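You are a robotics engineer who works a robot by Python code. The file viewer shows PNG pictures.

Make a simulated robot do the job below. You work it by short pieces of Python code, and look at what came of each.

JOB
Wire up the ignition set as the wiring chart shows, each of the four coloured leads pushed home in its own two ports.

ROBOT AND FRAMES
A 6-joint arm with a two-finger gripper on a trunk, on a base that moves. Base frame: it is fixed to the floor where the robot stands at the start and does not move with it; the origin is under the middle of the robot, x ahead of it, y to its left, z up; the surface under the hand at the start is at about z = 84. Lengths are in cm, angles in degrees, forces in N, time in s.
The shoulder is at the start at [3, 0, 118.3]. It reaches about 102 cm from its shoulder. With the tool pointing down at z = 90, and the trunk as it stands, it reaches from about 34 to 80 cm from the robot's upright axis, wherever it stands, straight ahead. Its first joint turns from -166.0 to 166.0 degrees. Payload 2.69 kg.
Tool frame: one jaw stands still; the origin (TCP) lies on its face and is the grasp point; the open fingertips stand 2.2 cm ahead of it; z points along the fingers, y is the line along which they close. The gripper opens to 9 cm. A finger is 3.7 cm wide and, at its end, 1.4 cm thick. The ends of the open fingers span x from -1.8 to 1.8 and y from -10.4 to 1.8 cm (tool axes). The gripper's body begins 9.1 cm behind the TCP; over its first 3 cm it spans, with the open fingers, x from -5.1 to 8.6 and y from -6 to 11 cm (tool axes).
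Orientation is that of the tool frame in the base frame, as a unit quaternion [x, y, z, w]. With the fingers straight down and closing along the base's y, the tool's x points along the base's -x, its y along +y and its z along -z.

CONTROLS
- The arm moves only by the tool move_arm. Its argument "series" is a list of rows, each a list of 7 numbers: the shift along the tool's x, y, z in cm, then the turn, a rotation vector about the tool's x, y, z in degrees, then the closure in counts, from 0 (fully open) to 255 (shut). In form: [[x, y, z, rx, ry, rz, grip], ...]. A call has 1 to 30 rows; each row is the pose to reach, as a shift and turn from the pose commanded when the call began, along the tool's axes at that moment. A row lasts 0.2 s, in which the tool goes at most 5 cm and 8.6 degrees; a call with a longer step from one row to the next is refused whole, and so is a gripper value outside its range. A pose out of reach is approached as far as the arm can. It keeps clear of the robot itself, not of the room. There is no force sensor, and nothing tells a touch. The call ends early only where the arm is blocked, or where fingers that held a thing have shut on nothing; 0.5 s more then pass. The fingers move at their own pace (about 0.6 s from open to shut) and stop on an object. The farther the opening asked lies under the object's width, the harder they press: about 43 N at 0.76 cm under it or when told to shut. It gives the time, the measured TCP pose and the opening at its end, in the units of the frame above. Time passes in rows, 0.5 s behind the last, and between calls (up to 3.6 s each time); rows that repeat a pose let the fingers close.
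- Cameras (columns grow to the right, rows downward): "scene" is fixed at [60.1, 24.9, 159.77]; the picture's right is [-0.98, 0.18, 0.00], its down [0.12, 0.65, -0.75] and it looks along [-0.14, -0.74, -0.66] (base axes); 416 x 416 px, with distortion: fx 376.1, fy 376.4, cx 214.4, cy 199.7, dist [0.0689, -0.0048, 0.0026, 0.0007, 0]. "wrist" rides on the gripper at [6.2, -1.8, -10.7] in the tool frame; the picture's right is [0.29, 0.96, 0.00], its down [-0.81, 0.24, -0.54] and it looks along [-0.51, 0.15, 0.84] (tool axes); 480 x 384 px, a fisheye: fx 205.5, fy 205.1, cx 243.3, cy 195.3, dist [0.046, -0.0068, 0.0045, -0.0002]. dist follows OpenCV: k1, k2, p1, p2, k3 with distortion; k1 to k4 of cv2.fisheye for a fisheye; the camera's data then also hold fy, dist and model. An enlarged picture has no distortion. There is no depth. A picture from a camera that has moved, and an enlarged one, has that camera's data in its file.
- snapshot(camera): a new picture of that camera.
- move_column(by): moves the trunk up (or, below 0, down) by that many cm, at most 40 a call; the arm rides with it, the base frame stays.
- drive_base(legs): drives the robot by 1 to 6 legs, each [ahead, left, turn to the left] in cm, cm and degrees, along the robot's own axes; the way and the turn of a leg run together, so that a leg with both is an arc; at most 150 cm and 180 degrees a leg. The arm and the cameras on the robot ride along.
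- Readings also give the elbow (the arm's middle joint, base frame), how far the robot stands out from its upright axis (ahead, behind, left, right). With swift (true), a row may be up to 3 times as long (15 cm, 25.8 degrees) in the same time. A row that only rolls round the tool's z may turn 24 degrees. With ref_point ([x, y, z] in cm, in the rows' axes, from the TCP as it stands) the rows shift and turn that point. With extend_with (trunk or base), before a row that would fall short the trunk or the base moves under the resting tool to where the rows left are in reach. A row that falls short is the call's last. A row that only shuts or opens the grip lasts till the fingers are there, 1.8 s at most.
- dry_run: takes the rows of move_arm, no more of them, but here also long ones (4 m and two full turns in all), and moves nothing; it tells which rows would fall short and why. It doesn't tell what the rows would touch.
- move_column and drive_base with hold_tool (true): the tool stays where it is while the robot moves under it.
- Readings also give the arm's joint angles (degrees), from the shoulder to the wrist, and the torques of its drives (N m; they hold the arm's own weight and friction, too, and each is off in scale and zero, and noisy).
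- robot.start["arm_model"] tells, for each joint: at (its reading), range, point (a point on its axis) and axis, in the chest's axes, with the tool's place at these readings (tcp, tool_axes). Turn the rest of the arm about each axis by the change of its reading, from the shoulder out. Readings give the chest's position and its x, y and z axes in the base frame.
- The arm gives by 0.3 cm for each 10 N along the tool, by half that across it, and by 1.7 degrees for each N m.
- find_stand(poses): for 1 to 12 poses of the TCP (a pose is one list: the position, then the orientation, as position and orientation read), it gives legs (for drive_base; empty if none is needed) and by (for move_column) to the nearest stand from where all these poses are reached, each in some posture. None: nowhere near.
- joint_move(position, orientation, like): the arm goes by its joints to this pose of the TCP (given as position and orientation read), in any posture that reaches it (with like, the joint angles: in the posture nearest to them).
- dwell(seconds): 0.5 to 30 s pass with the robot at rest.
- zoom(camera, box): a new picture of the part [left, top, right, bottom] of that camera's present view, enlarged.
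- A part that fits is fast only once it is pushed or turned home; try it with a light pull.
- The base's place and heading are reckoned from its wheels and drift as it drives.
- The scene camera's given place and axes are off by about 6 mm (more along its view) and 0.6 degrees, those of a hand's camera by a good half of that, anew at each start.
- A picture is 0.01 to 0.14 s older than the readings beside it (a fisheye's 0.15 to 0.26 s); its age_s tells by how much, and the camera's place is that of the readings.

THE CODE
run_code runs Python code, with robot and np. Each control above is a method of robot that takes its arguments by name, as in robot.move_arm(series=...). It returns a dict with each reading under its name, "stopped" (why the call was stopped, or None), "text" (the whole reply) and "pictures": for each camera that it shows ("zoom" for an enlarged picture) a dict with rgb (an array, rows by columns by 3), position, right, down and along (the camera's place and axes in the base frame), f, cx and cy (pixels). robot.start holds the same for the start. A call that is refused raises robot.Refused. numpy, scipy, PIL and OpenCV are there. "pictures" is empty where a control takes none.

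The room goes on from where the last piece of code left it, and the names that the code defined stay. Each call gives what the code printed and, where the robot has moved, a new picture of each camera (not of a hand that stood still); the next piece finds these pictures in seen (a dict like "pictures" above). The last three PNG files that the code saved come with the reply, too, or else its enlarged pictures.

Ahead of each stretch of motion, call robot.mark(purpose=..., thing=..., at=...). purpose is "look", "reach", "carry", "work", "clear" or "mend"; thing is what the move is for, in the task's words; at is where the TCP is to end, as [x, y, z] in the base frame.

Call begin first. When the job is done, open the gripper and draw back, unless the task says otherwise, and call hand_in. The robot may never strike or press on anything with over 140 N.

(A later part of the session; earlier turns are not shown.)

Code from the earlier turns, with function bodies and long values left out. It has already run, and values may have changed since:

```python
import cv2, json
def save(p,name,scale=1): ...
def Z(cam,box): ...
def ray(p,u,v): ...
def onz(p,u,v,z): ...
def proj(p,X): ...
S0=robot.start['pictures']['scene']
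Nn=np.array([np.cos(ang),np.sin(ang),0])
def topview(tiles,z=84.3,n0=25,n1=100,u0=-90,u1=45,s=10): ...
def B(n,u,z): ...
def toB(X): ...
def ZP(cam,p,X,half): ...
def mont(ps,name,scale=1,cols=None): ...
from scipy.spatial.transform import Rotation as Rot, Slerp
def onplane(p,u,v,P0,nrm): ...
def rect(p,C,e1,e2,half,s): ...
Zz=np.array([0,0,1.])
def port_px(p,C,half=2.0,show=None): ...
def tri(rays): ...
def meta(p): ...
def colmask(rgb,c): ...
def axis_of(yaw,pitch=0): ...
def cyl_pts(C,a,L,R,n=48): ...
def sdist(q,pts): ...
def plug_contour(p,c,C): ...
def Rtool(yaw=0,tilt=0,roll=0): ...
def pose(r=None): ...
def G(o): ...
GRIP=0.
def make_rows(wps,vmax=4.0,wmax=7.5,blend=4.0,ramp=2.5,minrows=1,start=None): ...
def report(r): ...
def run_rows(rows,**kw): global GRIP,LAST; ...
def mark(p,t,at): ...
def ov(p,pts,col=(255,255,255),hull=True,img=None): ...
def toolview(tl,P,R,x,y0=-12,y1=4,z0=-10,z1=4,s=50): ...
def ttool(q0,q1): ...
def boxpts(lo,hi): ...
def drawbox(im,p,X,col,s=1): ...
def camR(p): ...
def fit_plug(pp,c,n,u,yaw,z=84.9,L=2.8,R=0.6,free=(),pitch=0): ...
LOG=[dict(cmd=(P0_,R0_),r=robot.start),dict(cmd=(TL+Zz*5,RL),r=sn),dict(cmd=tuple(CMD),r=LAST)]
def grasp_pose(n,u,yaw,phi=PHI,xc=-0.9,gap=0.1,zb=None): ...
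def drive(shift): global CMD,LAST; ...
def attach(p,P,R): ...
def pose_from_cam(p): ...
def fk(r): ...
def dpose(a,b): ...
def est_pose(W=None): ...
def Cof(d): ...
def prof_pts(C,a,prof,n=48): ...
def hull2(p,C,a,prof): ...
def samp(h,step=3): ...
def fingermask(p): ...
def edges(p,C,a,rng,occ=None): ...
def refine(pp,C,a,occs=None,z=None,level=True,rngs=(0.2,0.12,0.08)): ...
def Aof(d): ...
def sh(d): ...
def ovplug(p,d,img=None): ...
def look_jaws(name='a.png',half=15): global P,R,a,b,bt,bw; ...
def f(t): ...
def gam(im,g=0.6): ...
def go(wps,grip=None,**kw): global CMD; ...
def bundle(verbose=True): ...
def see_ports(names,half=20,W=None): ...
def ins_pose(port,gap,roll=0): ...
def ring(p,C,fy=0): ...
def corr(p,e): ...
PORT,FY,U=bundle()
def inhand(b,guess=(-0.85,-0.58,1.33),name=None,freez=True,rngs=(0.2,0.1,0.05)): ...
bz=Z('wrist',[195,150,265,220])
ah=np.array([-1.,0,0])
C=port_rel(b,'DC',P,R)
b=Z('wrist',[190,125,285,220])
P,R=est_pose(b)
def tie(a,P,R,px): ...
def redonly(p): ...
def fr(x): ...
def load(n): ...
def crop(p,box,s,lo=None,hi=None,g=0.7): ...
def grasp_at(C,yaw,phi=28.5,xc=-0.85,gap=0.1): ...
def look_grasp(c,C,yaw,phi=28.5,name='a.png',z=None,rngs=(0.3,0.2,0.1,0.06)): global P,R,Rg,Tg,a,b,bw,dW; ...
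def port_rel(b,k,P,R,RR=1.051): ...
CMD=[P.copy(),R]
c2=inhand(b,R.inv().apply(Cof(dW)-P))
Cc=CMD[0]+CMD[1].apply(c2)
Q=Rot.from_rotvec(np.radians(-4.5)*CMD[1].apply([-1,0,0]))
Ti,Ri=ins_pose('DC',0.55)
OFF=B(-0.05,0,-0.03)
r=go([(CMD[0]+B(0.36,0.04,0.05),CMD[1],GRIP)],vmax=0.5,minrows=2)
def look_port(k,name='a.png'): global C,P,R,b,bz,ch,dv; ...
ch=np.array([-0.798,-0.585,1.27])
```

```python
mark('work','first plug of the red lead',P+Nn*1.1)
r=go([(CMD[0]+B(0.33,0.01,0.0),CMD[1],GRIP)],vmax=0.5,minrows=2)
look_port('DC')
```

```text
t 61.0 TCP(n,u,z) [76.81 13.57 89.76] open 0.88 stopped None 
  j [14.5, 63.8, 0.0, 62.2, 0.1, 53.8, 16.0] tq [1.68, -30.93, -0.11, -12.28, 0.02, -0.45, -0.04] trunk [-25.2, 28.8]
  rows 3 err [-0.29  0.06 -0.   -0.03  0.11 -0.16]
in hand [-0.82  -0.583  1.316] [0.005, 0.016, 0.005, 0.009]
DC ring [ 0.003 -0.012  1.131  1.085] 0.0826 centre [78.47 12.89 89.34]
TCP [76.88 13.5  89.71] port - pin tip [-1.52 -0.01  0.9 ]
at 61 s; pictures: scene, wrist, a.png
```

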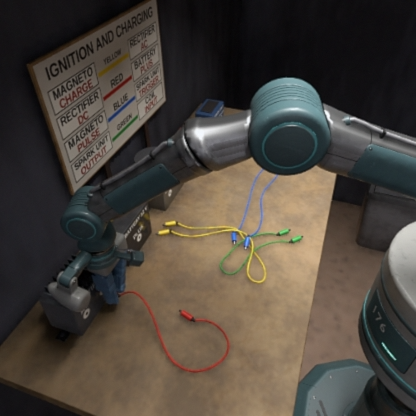

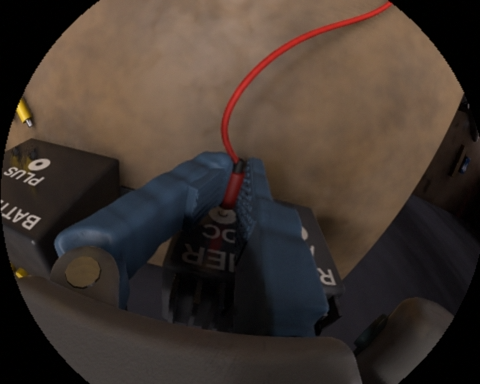

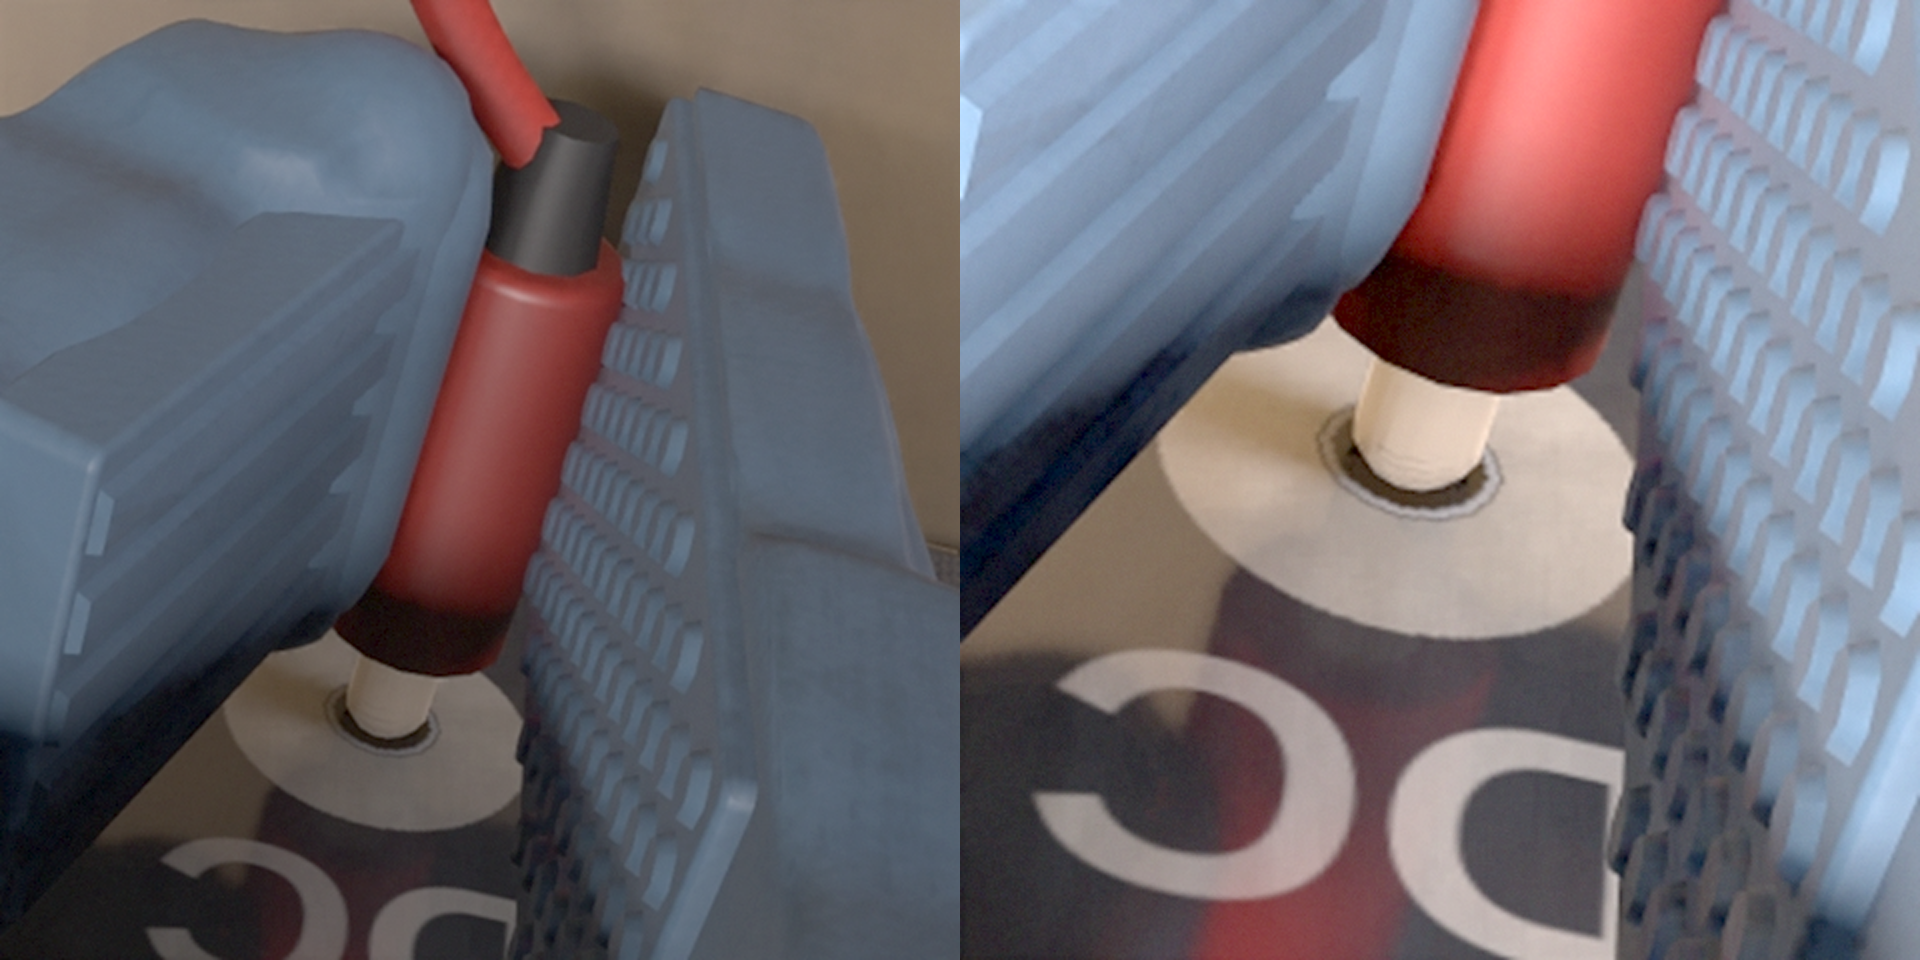

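```python
def look_push(name='a.png'):
    global b,bz
    b=Z('wrist',[190,150,275,235]);inhand(b,ch);bz=Z('wrist',[208,198,242,232])
    mont([gam(b['rgb']),crop(bz,(0,0,480,480),1,g=0.6)],name,2)
r=go([(CMD[0]+B(0.25,0.0,0.0),CMD[1],GRIP)],vmax=0.5,minrows=2)
look_push()
```

```text
t 61.5 TCP(n,u,z) [77.11 13.41 89.73] open 0.88 stopped None 
  j [14.5, 64.2, 0.0, 61.4, 0.1, 54.4, 16.1] tq [2.0, -31.63, 0.28, -13.17, -0.1, -1.24, 0.0] trunk [-25.2, 28.8]
  rows 2 err [-0.25 -0.09 -0.03 -0.06  0.22 -0.27]
in hand [-0.96  -0.534  1.605] [0.003, 0.032, 0.023, 0.012]
at 62 s; pictures: scene, wrist, a.png
```

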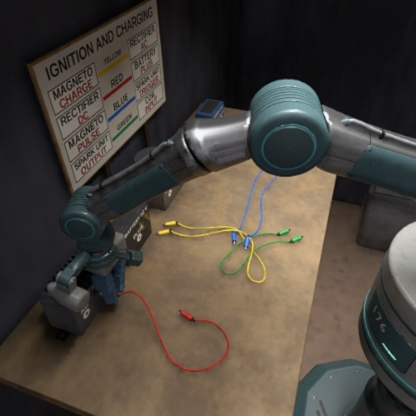

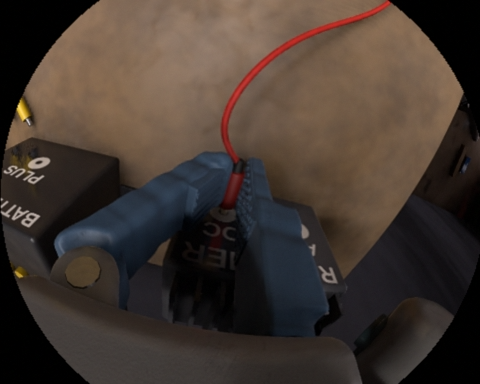

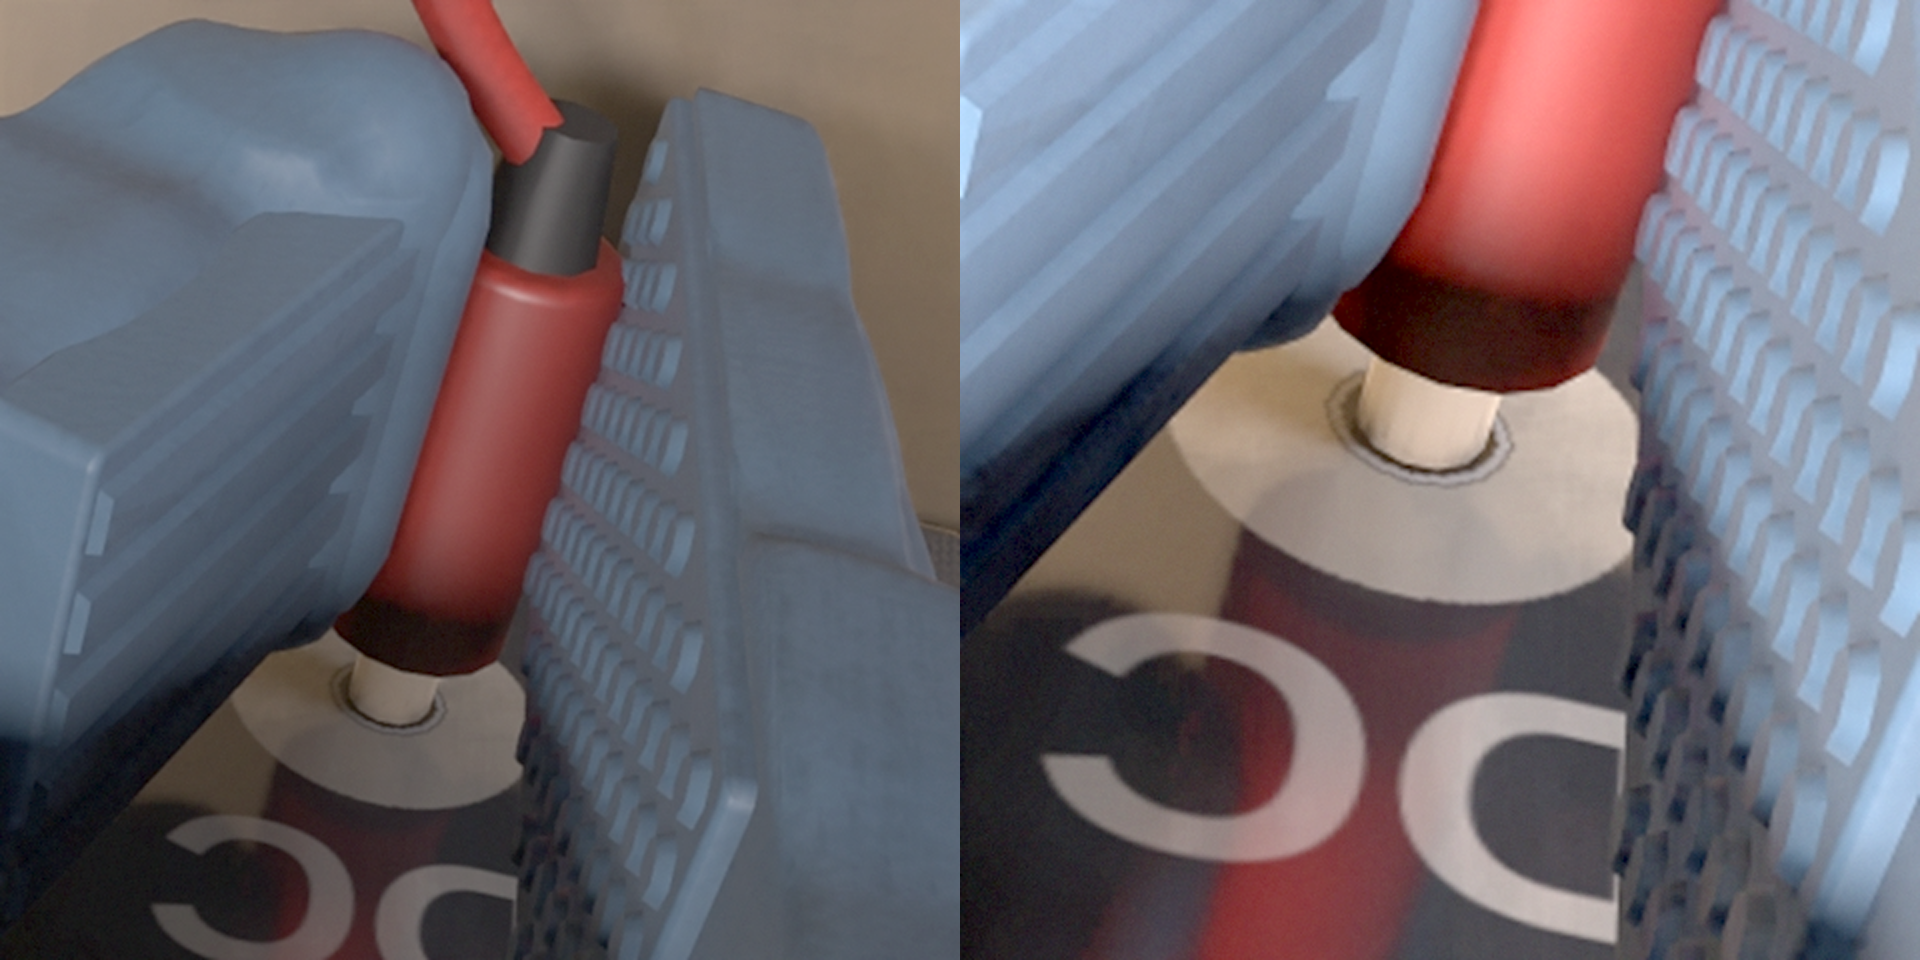

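```python
r=go([(CMD[0]+B(0.3,0.0,0.0),CMD[1],GRIP)],vmax=0.5,minrows=2)
look_push()
```

```text
t 62.2 TCP(n,u,z) [77.31 13.46 89.67] open 0.88 stopped None 
  j [14.6, 64.6, 0.0, 60.5, 0.1, 55.0, 16.0] tq [3.12, -31.66, -0.05, -14.67, -0.43, -1.78, -0.02] trunk [-25.2, 28.8]
  rows 2 err [-0.34 -0.04 -0.09 -0.09  0.33 -0.27]
in hand [-1.275 -0.441  2.265] [0.002, 0.034, 0.012, 0.009]
at 62 s; pictures: scene, wrist, a.png
```

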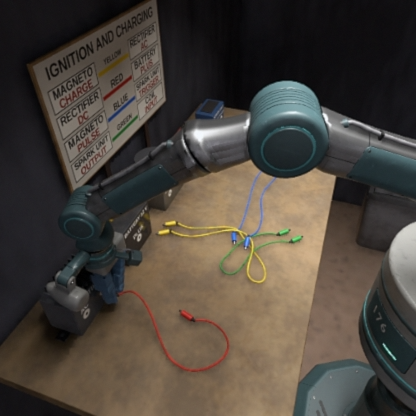

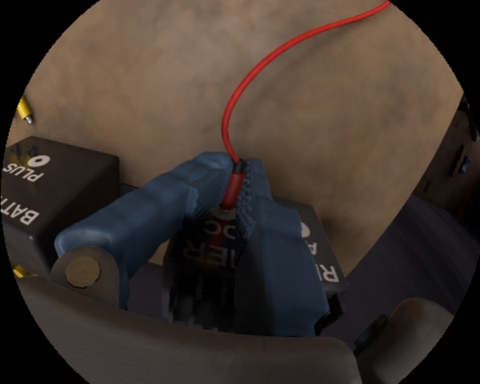

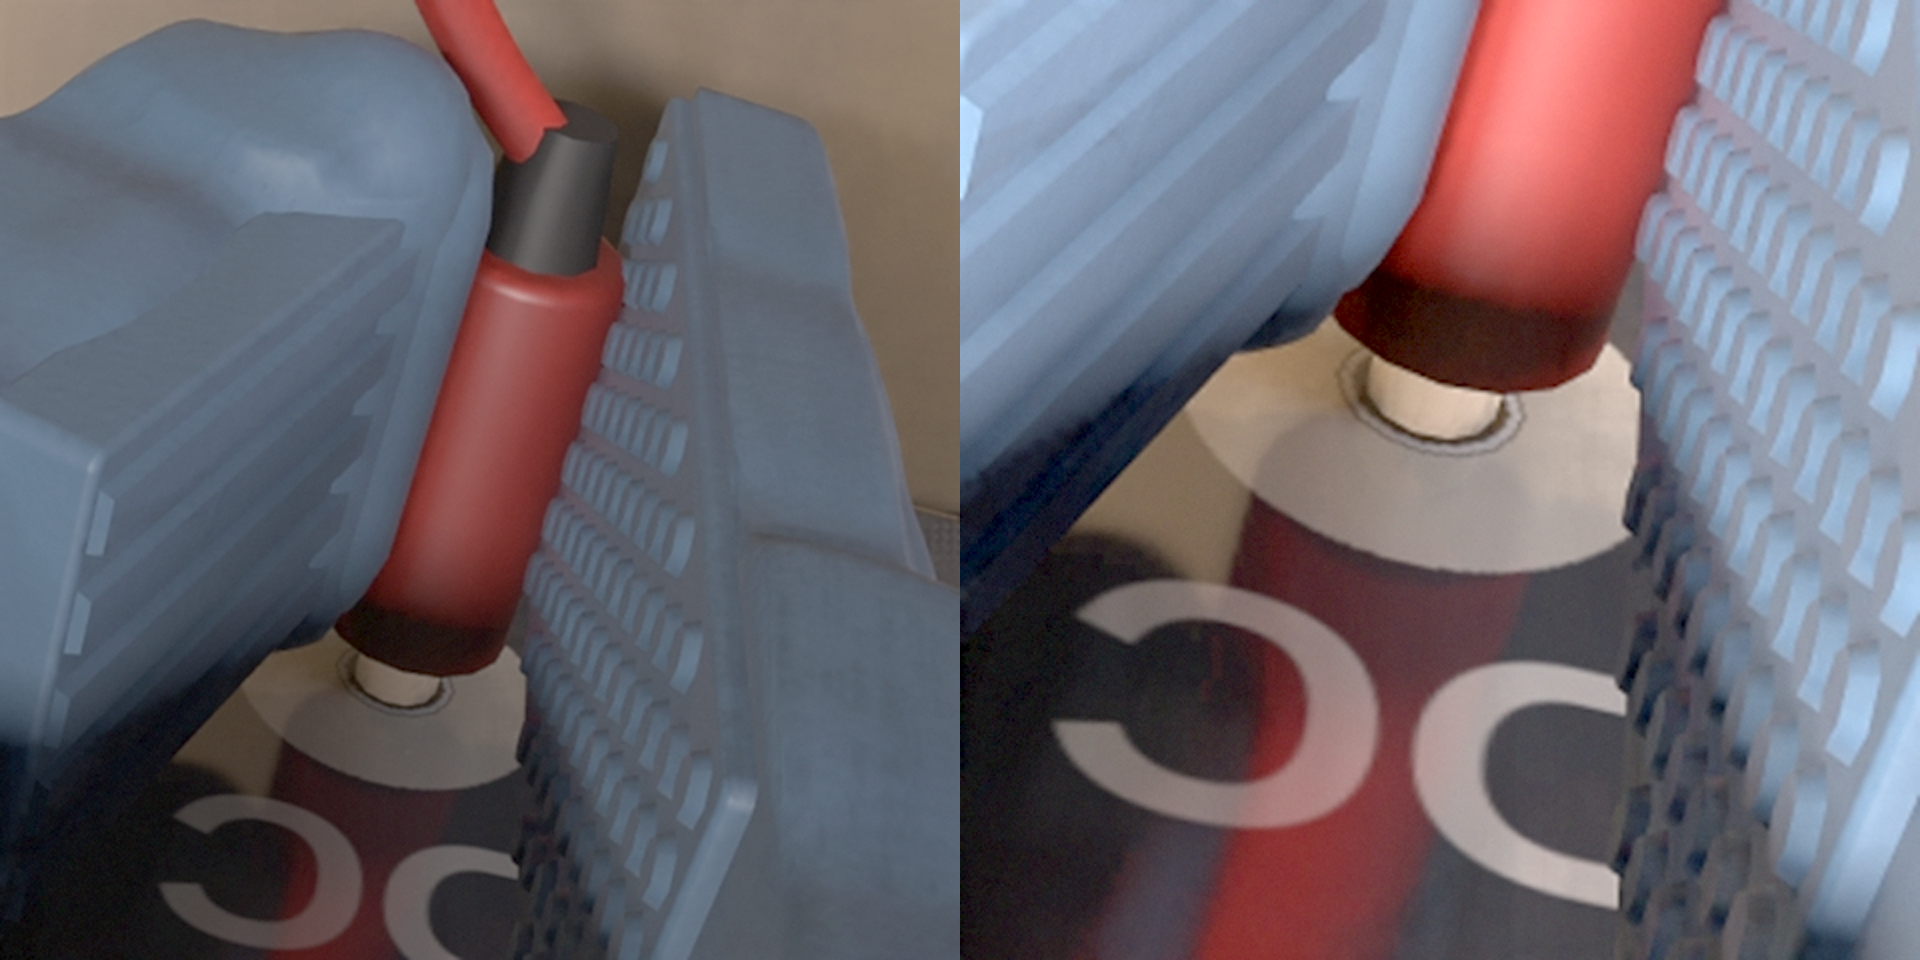

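```python
def push(d,g=None,step=0.2,extra=None):
    global CMD
    g=GRIP if g is None else g
    v=CMD[1].inv().apply(d);n=max(2,int(np.ceil(np.linalg.norm(d)/step)))
    rows=([[0,0,0,0,0,0,float(g)]] if g!=GRIP else [])+[[*map(float,v*(i+1)/n),0,0,0,float(g)] for i in range(n)]
    r=run_rows(rows);CMD=[CMD[0]+d,CMD[1]];LOG.append(dict(cmd=tuple(CMD),r=r))
    if r['stopped']: CMD=list(pose(r))
    return r
r=push(B(0.3,0.01,0),255)
look_push()
```

```text
t 63.5 TCP(n,u,z) [77.65 13.44 89.84] open 0.8 stopped None 
  j [14.7, 65.2, 0.0, 59.2, 0.2, 55.6, 15.5] tq [1.66, -32.13, 0.02, -14.02, -0.08, -2.2, -0.13] trunk [-25.2, 28.8]
in hand [-0.839 -0.566  1.398] [0.003, 0.006, 0.015, 0.01]
at 63 s; pictures: scene, wrist, a.png
```

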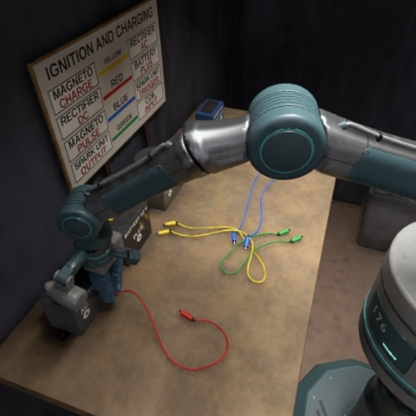

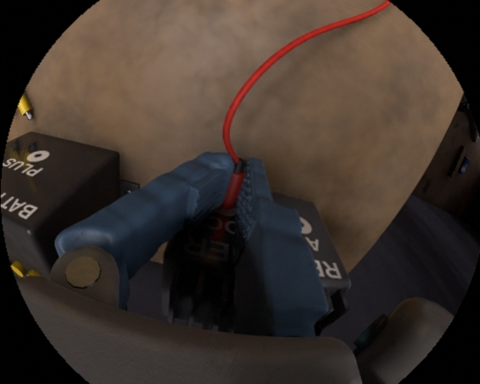

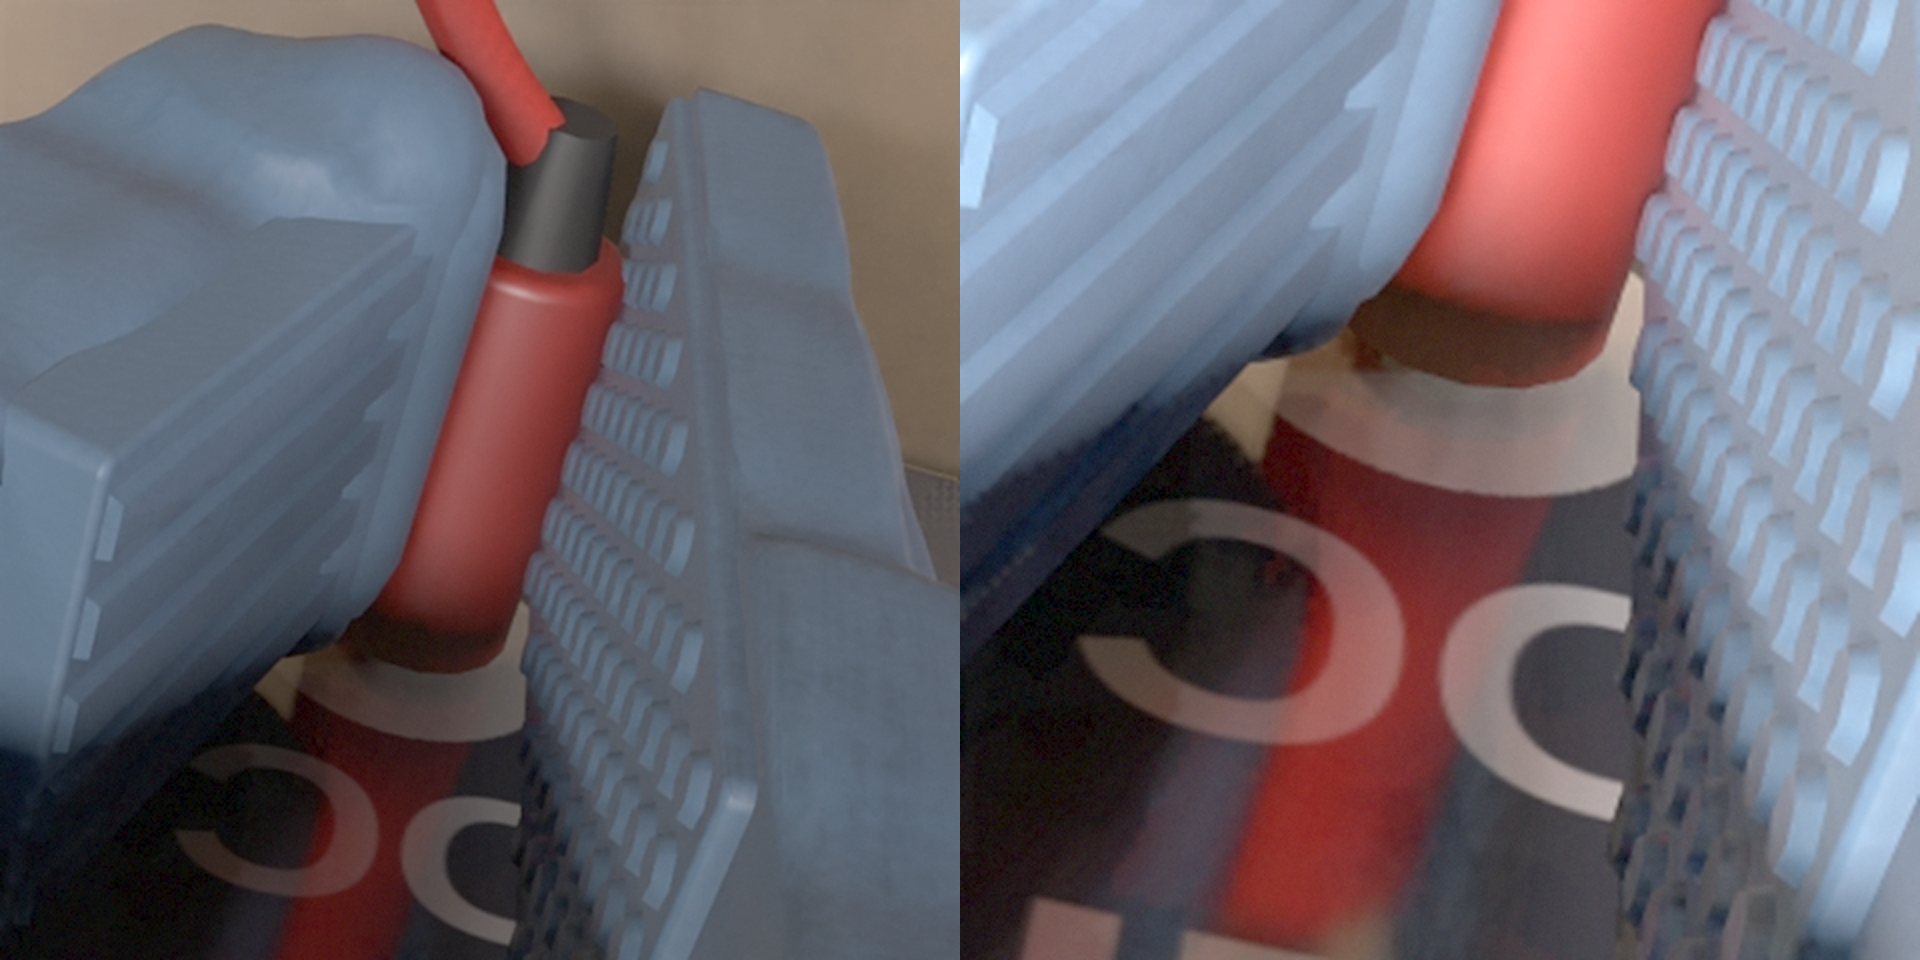

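```python
bz0=bz
r=push(B(0.22,0,0))
look_push()
def shift_px(p0,p1,box=(60,240,335,410)):
    g0=np.asarray(p0['rgb']).astype(np.float32)[...,1];g1=np.asarray(p1['rgb']).astype(np.float32)[...,1]
    m=cv2.matchTemplate(g1,g0[box[1]:box[3],box[0]:box[2]],cv2.TM_CCOEFF_NORMED);j,i=np.unravel_index(m.argmax(),m.shape);return i-box[0],j-box[1],round(float(m.max()),2),'cm in',round(-(j-box[1])/91,2)
print(shift_px(bz0,bz))
```

```text
t 64.4 TCP(n,u,z) [77.86 13.58 89.75] open 0.8 stopped None 
  j [14.7, 65.4, 0.0, 58.6, 0.2, 56.0, 15.5] tq [1.3, -32.38, 0.28, -14.17, -0.05, -2.2, -0.17] trunk [-25.2, 28.8]
in hand [-0.483 -0.683  0.675] [0.008, 0.026, 0.013, 0.008]
(np.int64(6), np.int64(-22), 0.94, 'cm in', np.float64(0.24))
at 64 s; pictures: scene, wrist, a.png
```

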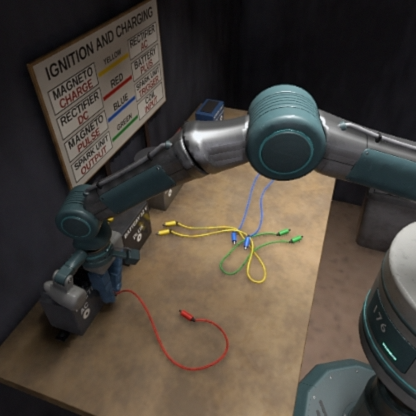

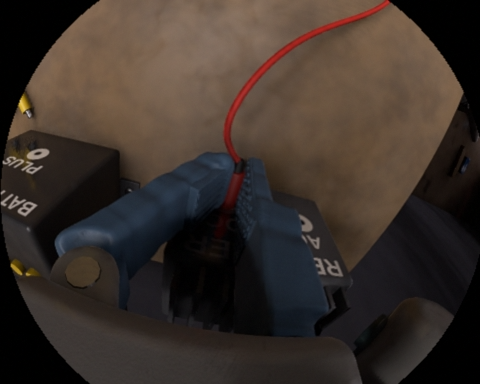

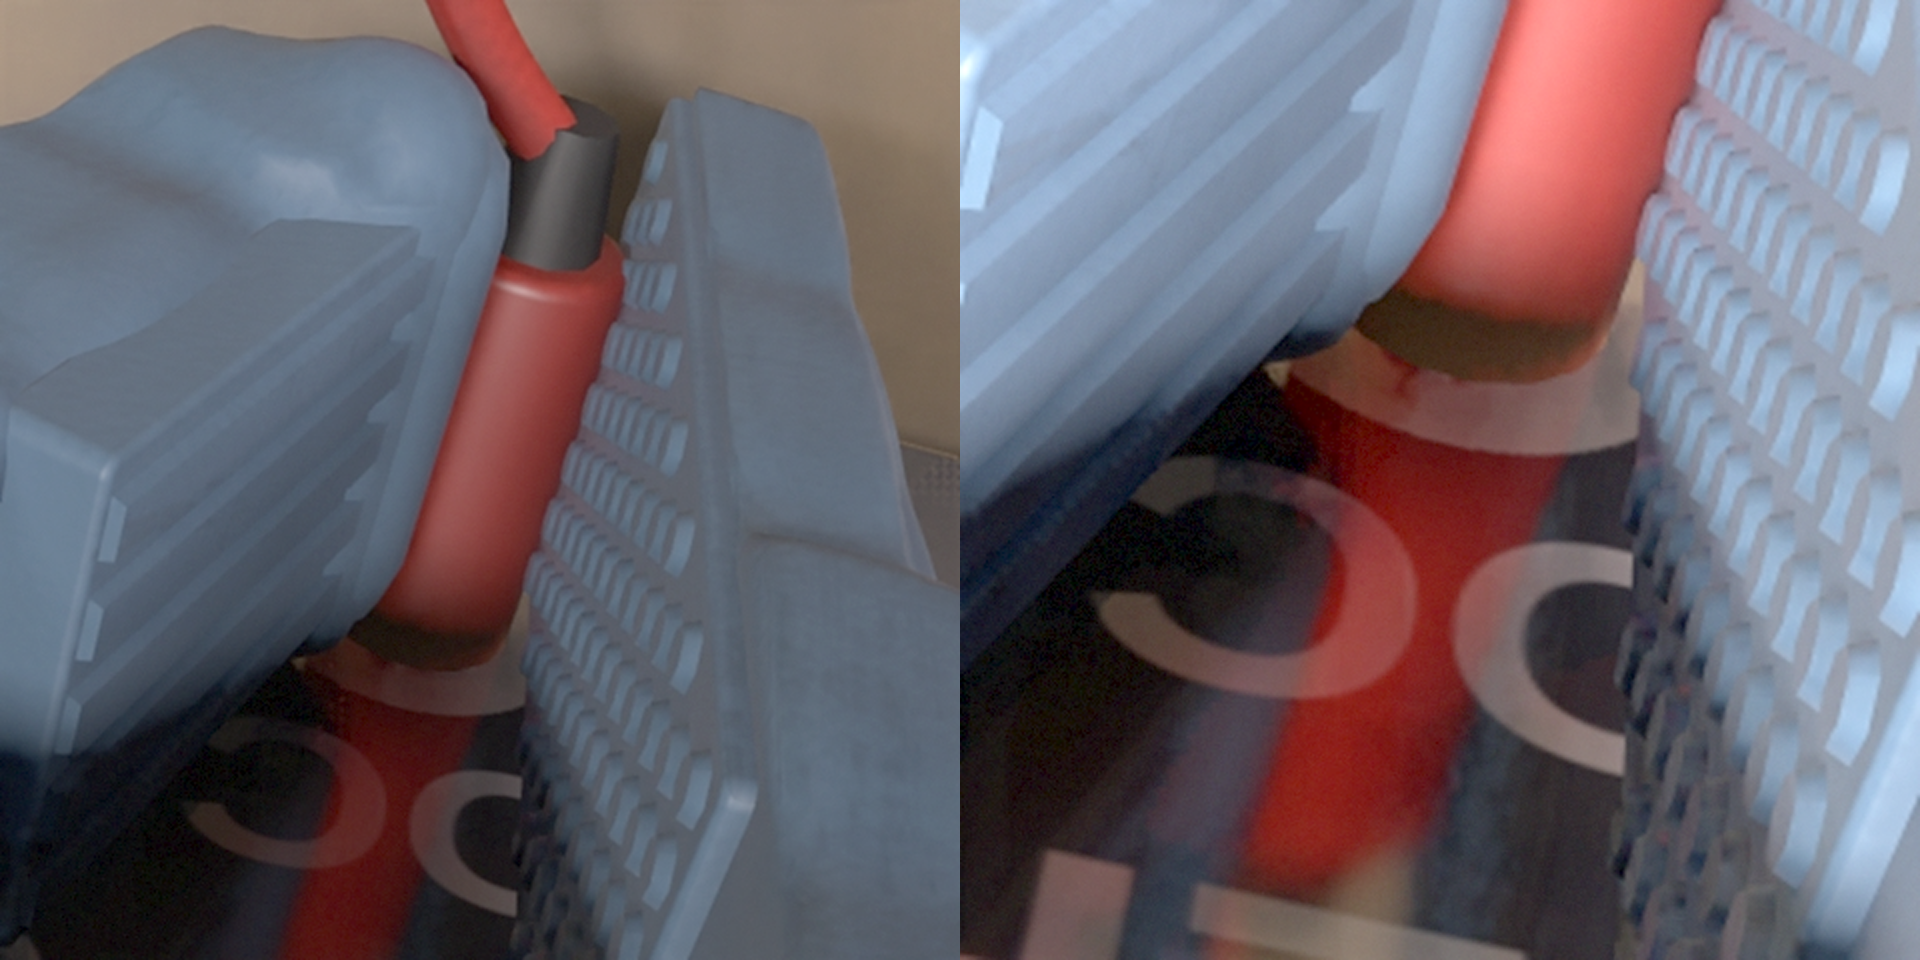

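```python
bz0=bz
r=push(B(0.18,0,0))
look_push();print(shift_px(bz0,bz,(60,225,335,390)))
```

```text
t 65.1 TCP(n,u,z) [77.88 13.58 89.77] open 0.76 stopped None 
  j [14.7, 65.8, 0.0, 57.9, 0.1, 56.6, 15.7] tq [1.29, -33.62, -0.25, -16.83, -0.02, -3.72, -0.2] trunk [-25.2, 28.8]
in hand [-0.724 -0.638  0.945] [0.006, 0.032, 0.038, 0.012]
(np.int64(1), np.int64(-4), 0.99, 'cm in', np.float64(0.04))
at 65 s; pictures: scene, wrist, a.png
```

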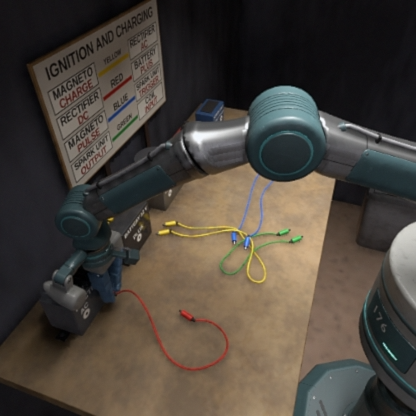

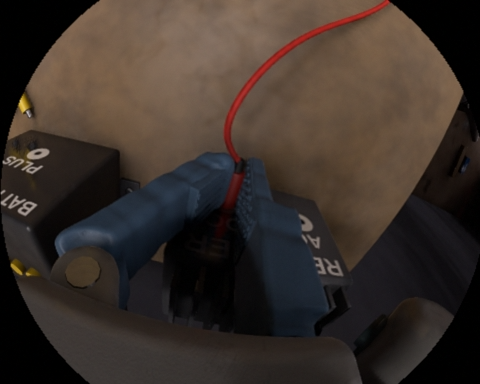

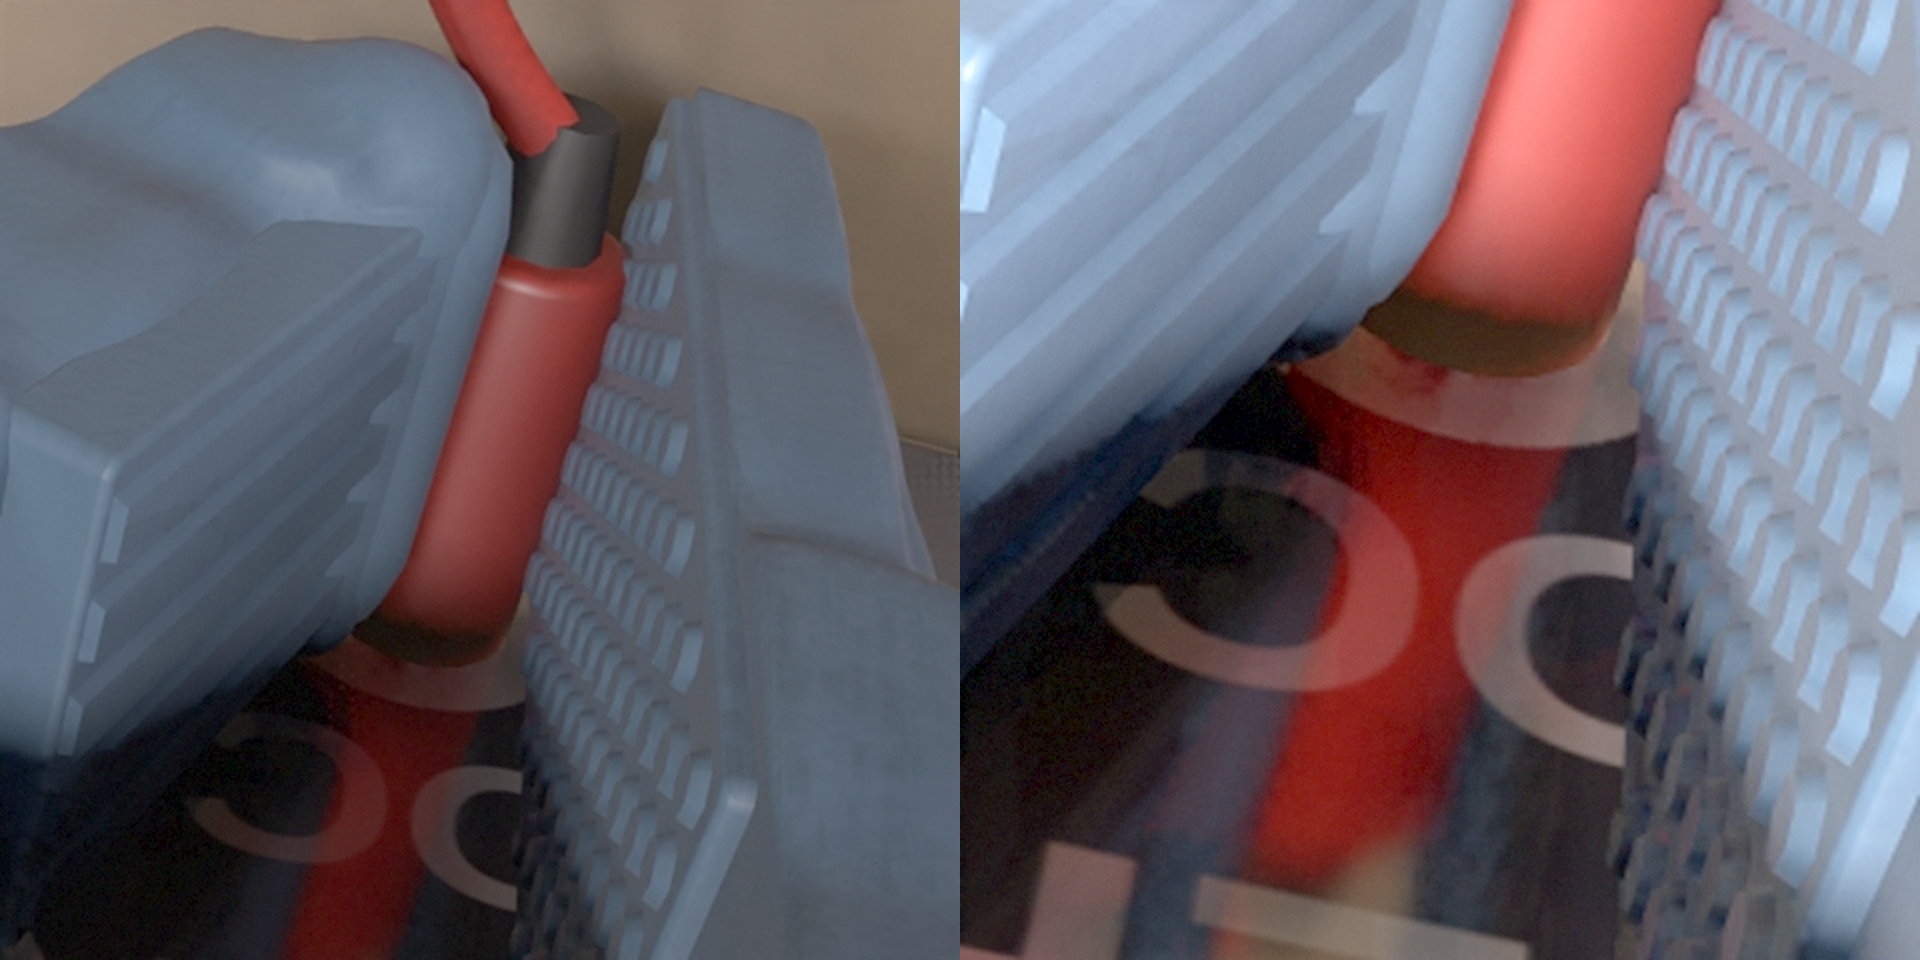

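```python
bz0=bz
r=push(B(-0.42,0,0))
look_push();print(shift_px(bz0,bz,(60,225,335,390)))
```

```text
t 65.9 TCP(n,u,z) [77.88 13.56 89.75] open 0.76 stopped None 
  j [14.7, 65.1, 0.0, 59.3, 0.2, 55.3, 15.5] tq [0.1, -31.16, -0.03, -12.34, 0.28, -0.95, -0.15] trunk [-25.2, 28.8]
in hand [-0.461 -0.683  0.692] [0.007, 0.022, 0.025, 0.008]
(np.int64(0), np.int64(-1), 0.99, 'cm in', np.float64(0.01))
at 66 s; pictures: scene, wrist, a.png
```

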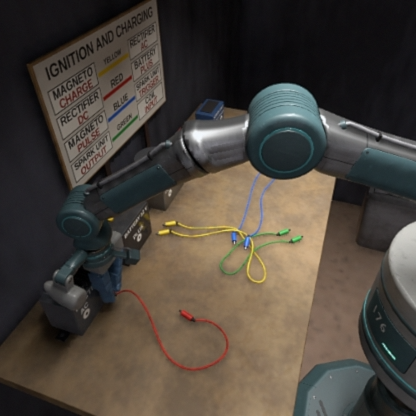

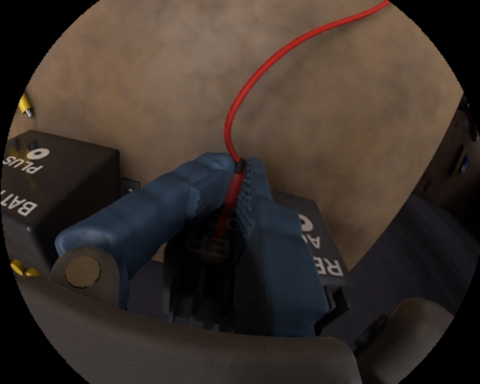

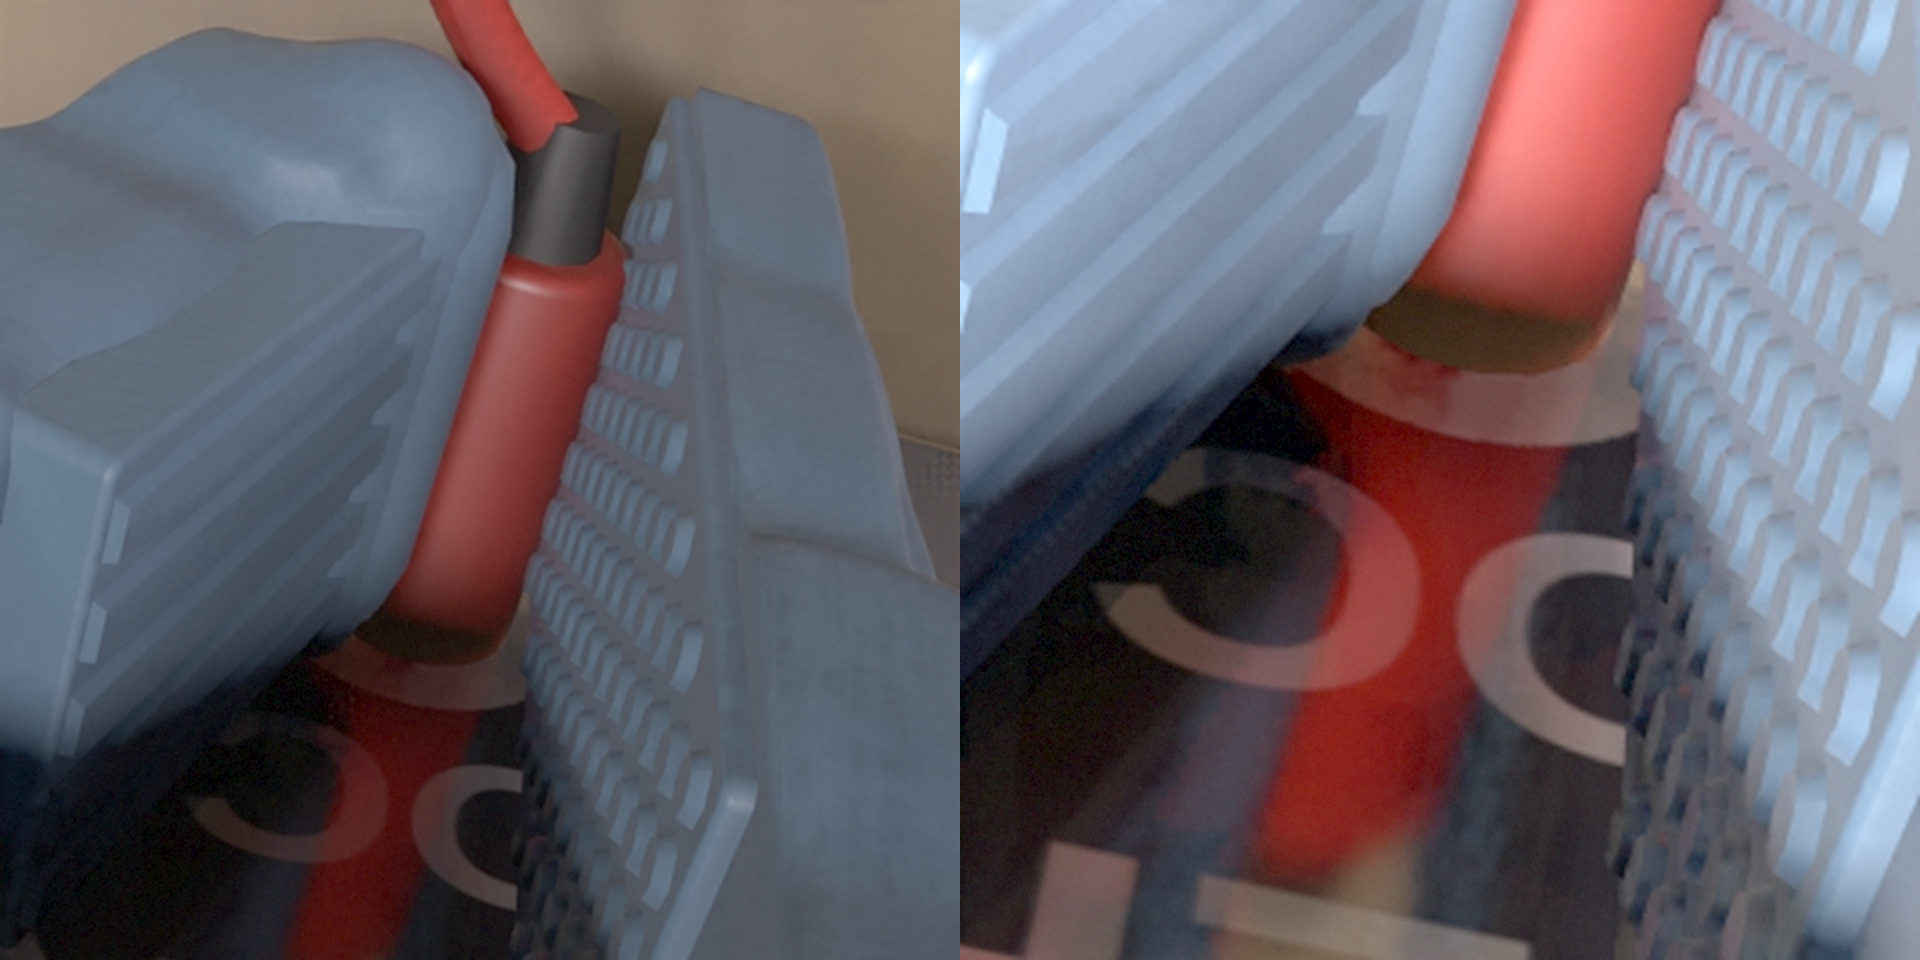

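```python
bz0=bz
r=push(B(-0.25,0,0))
look_push();print(shift_px(bz0,bz,(60,225,335,390)))
def scene_plug(c,n,u,yaw,name='b.png',pitch=0,z=None):
    z=z or U['ex'][-1]
    p=corr(ZP('scene',corr(S0,U['sc']),B(n,u,z),22),U['sc'])
    pts,_=plug_contour(p,c,B(n,u,z));C=onz(p,*pts.mean(0),z)
    best=min((refine([p],C,axis_of(yaw+dy,pitch),z=z,rngs=(0.35,0.2,0.1)) for dy in (-15,0,15)),key=lambda d:d['res'])
    mont([gam(ovplug(p,best),0.8)],name,1.5);print(sh(best));return best
def toodo(X):
    t=U['st'][-3:];c=B(80,-25,0);return c+Rot.from_euler('z',t[2],degrees=True).apply(X-c)+B(t[0],t[1],0)
c=toB(onz(S0,187,315,84.5));dS=scene_plug('R',c[0],c[1],-15)
```

```text
t 66.5 TCP(n,u,z) [77.86 13.57 89.77] open 0.7 stopped None 
  j [14.7, 64.6, 0.0, 60.2, 0.1, 54.6, 15.4] tq [-1.17, -29.04, 0.35, -9.78, 0.62, 0.88, -0.09] trunk [-25.2, 28.8]
in hand [-0.685 -0.648  0.911] [0.012, 0.029, 0.033, 0.01]
(np.int64(1), np.int64(1), 0.99, 'cm in', np.float64(-0.01))
{'n': 60.46, 'u': 10.238, 'z': 84.415, 'yaw': -16.239, 'pitch': 0.0, 'res': 0.012, 'N': 143.0}
at 66 s; pictures: scene, wrist, a.png, b.png
```

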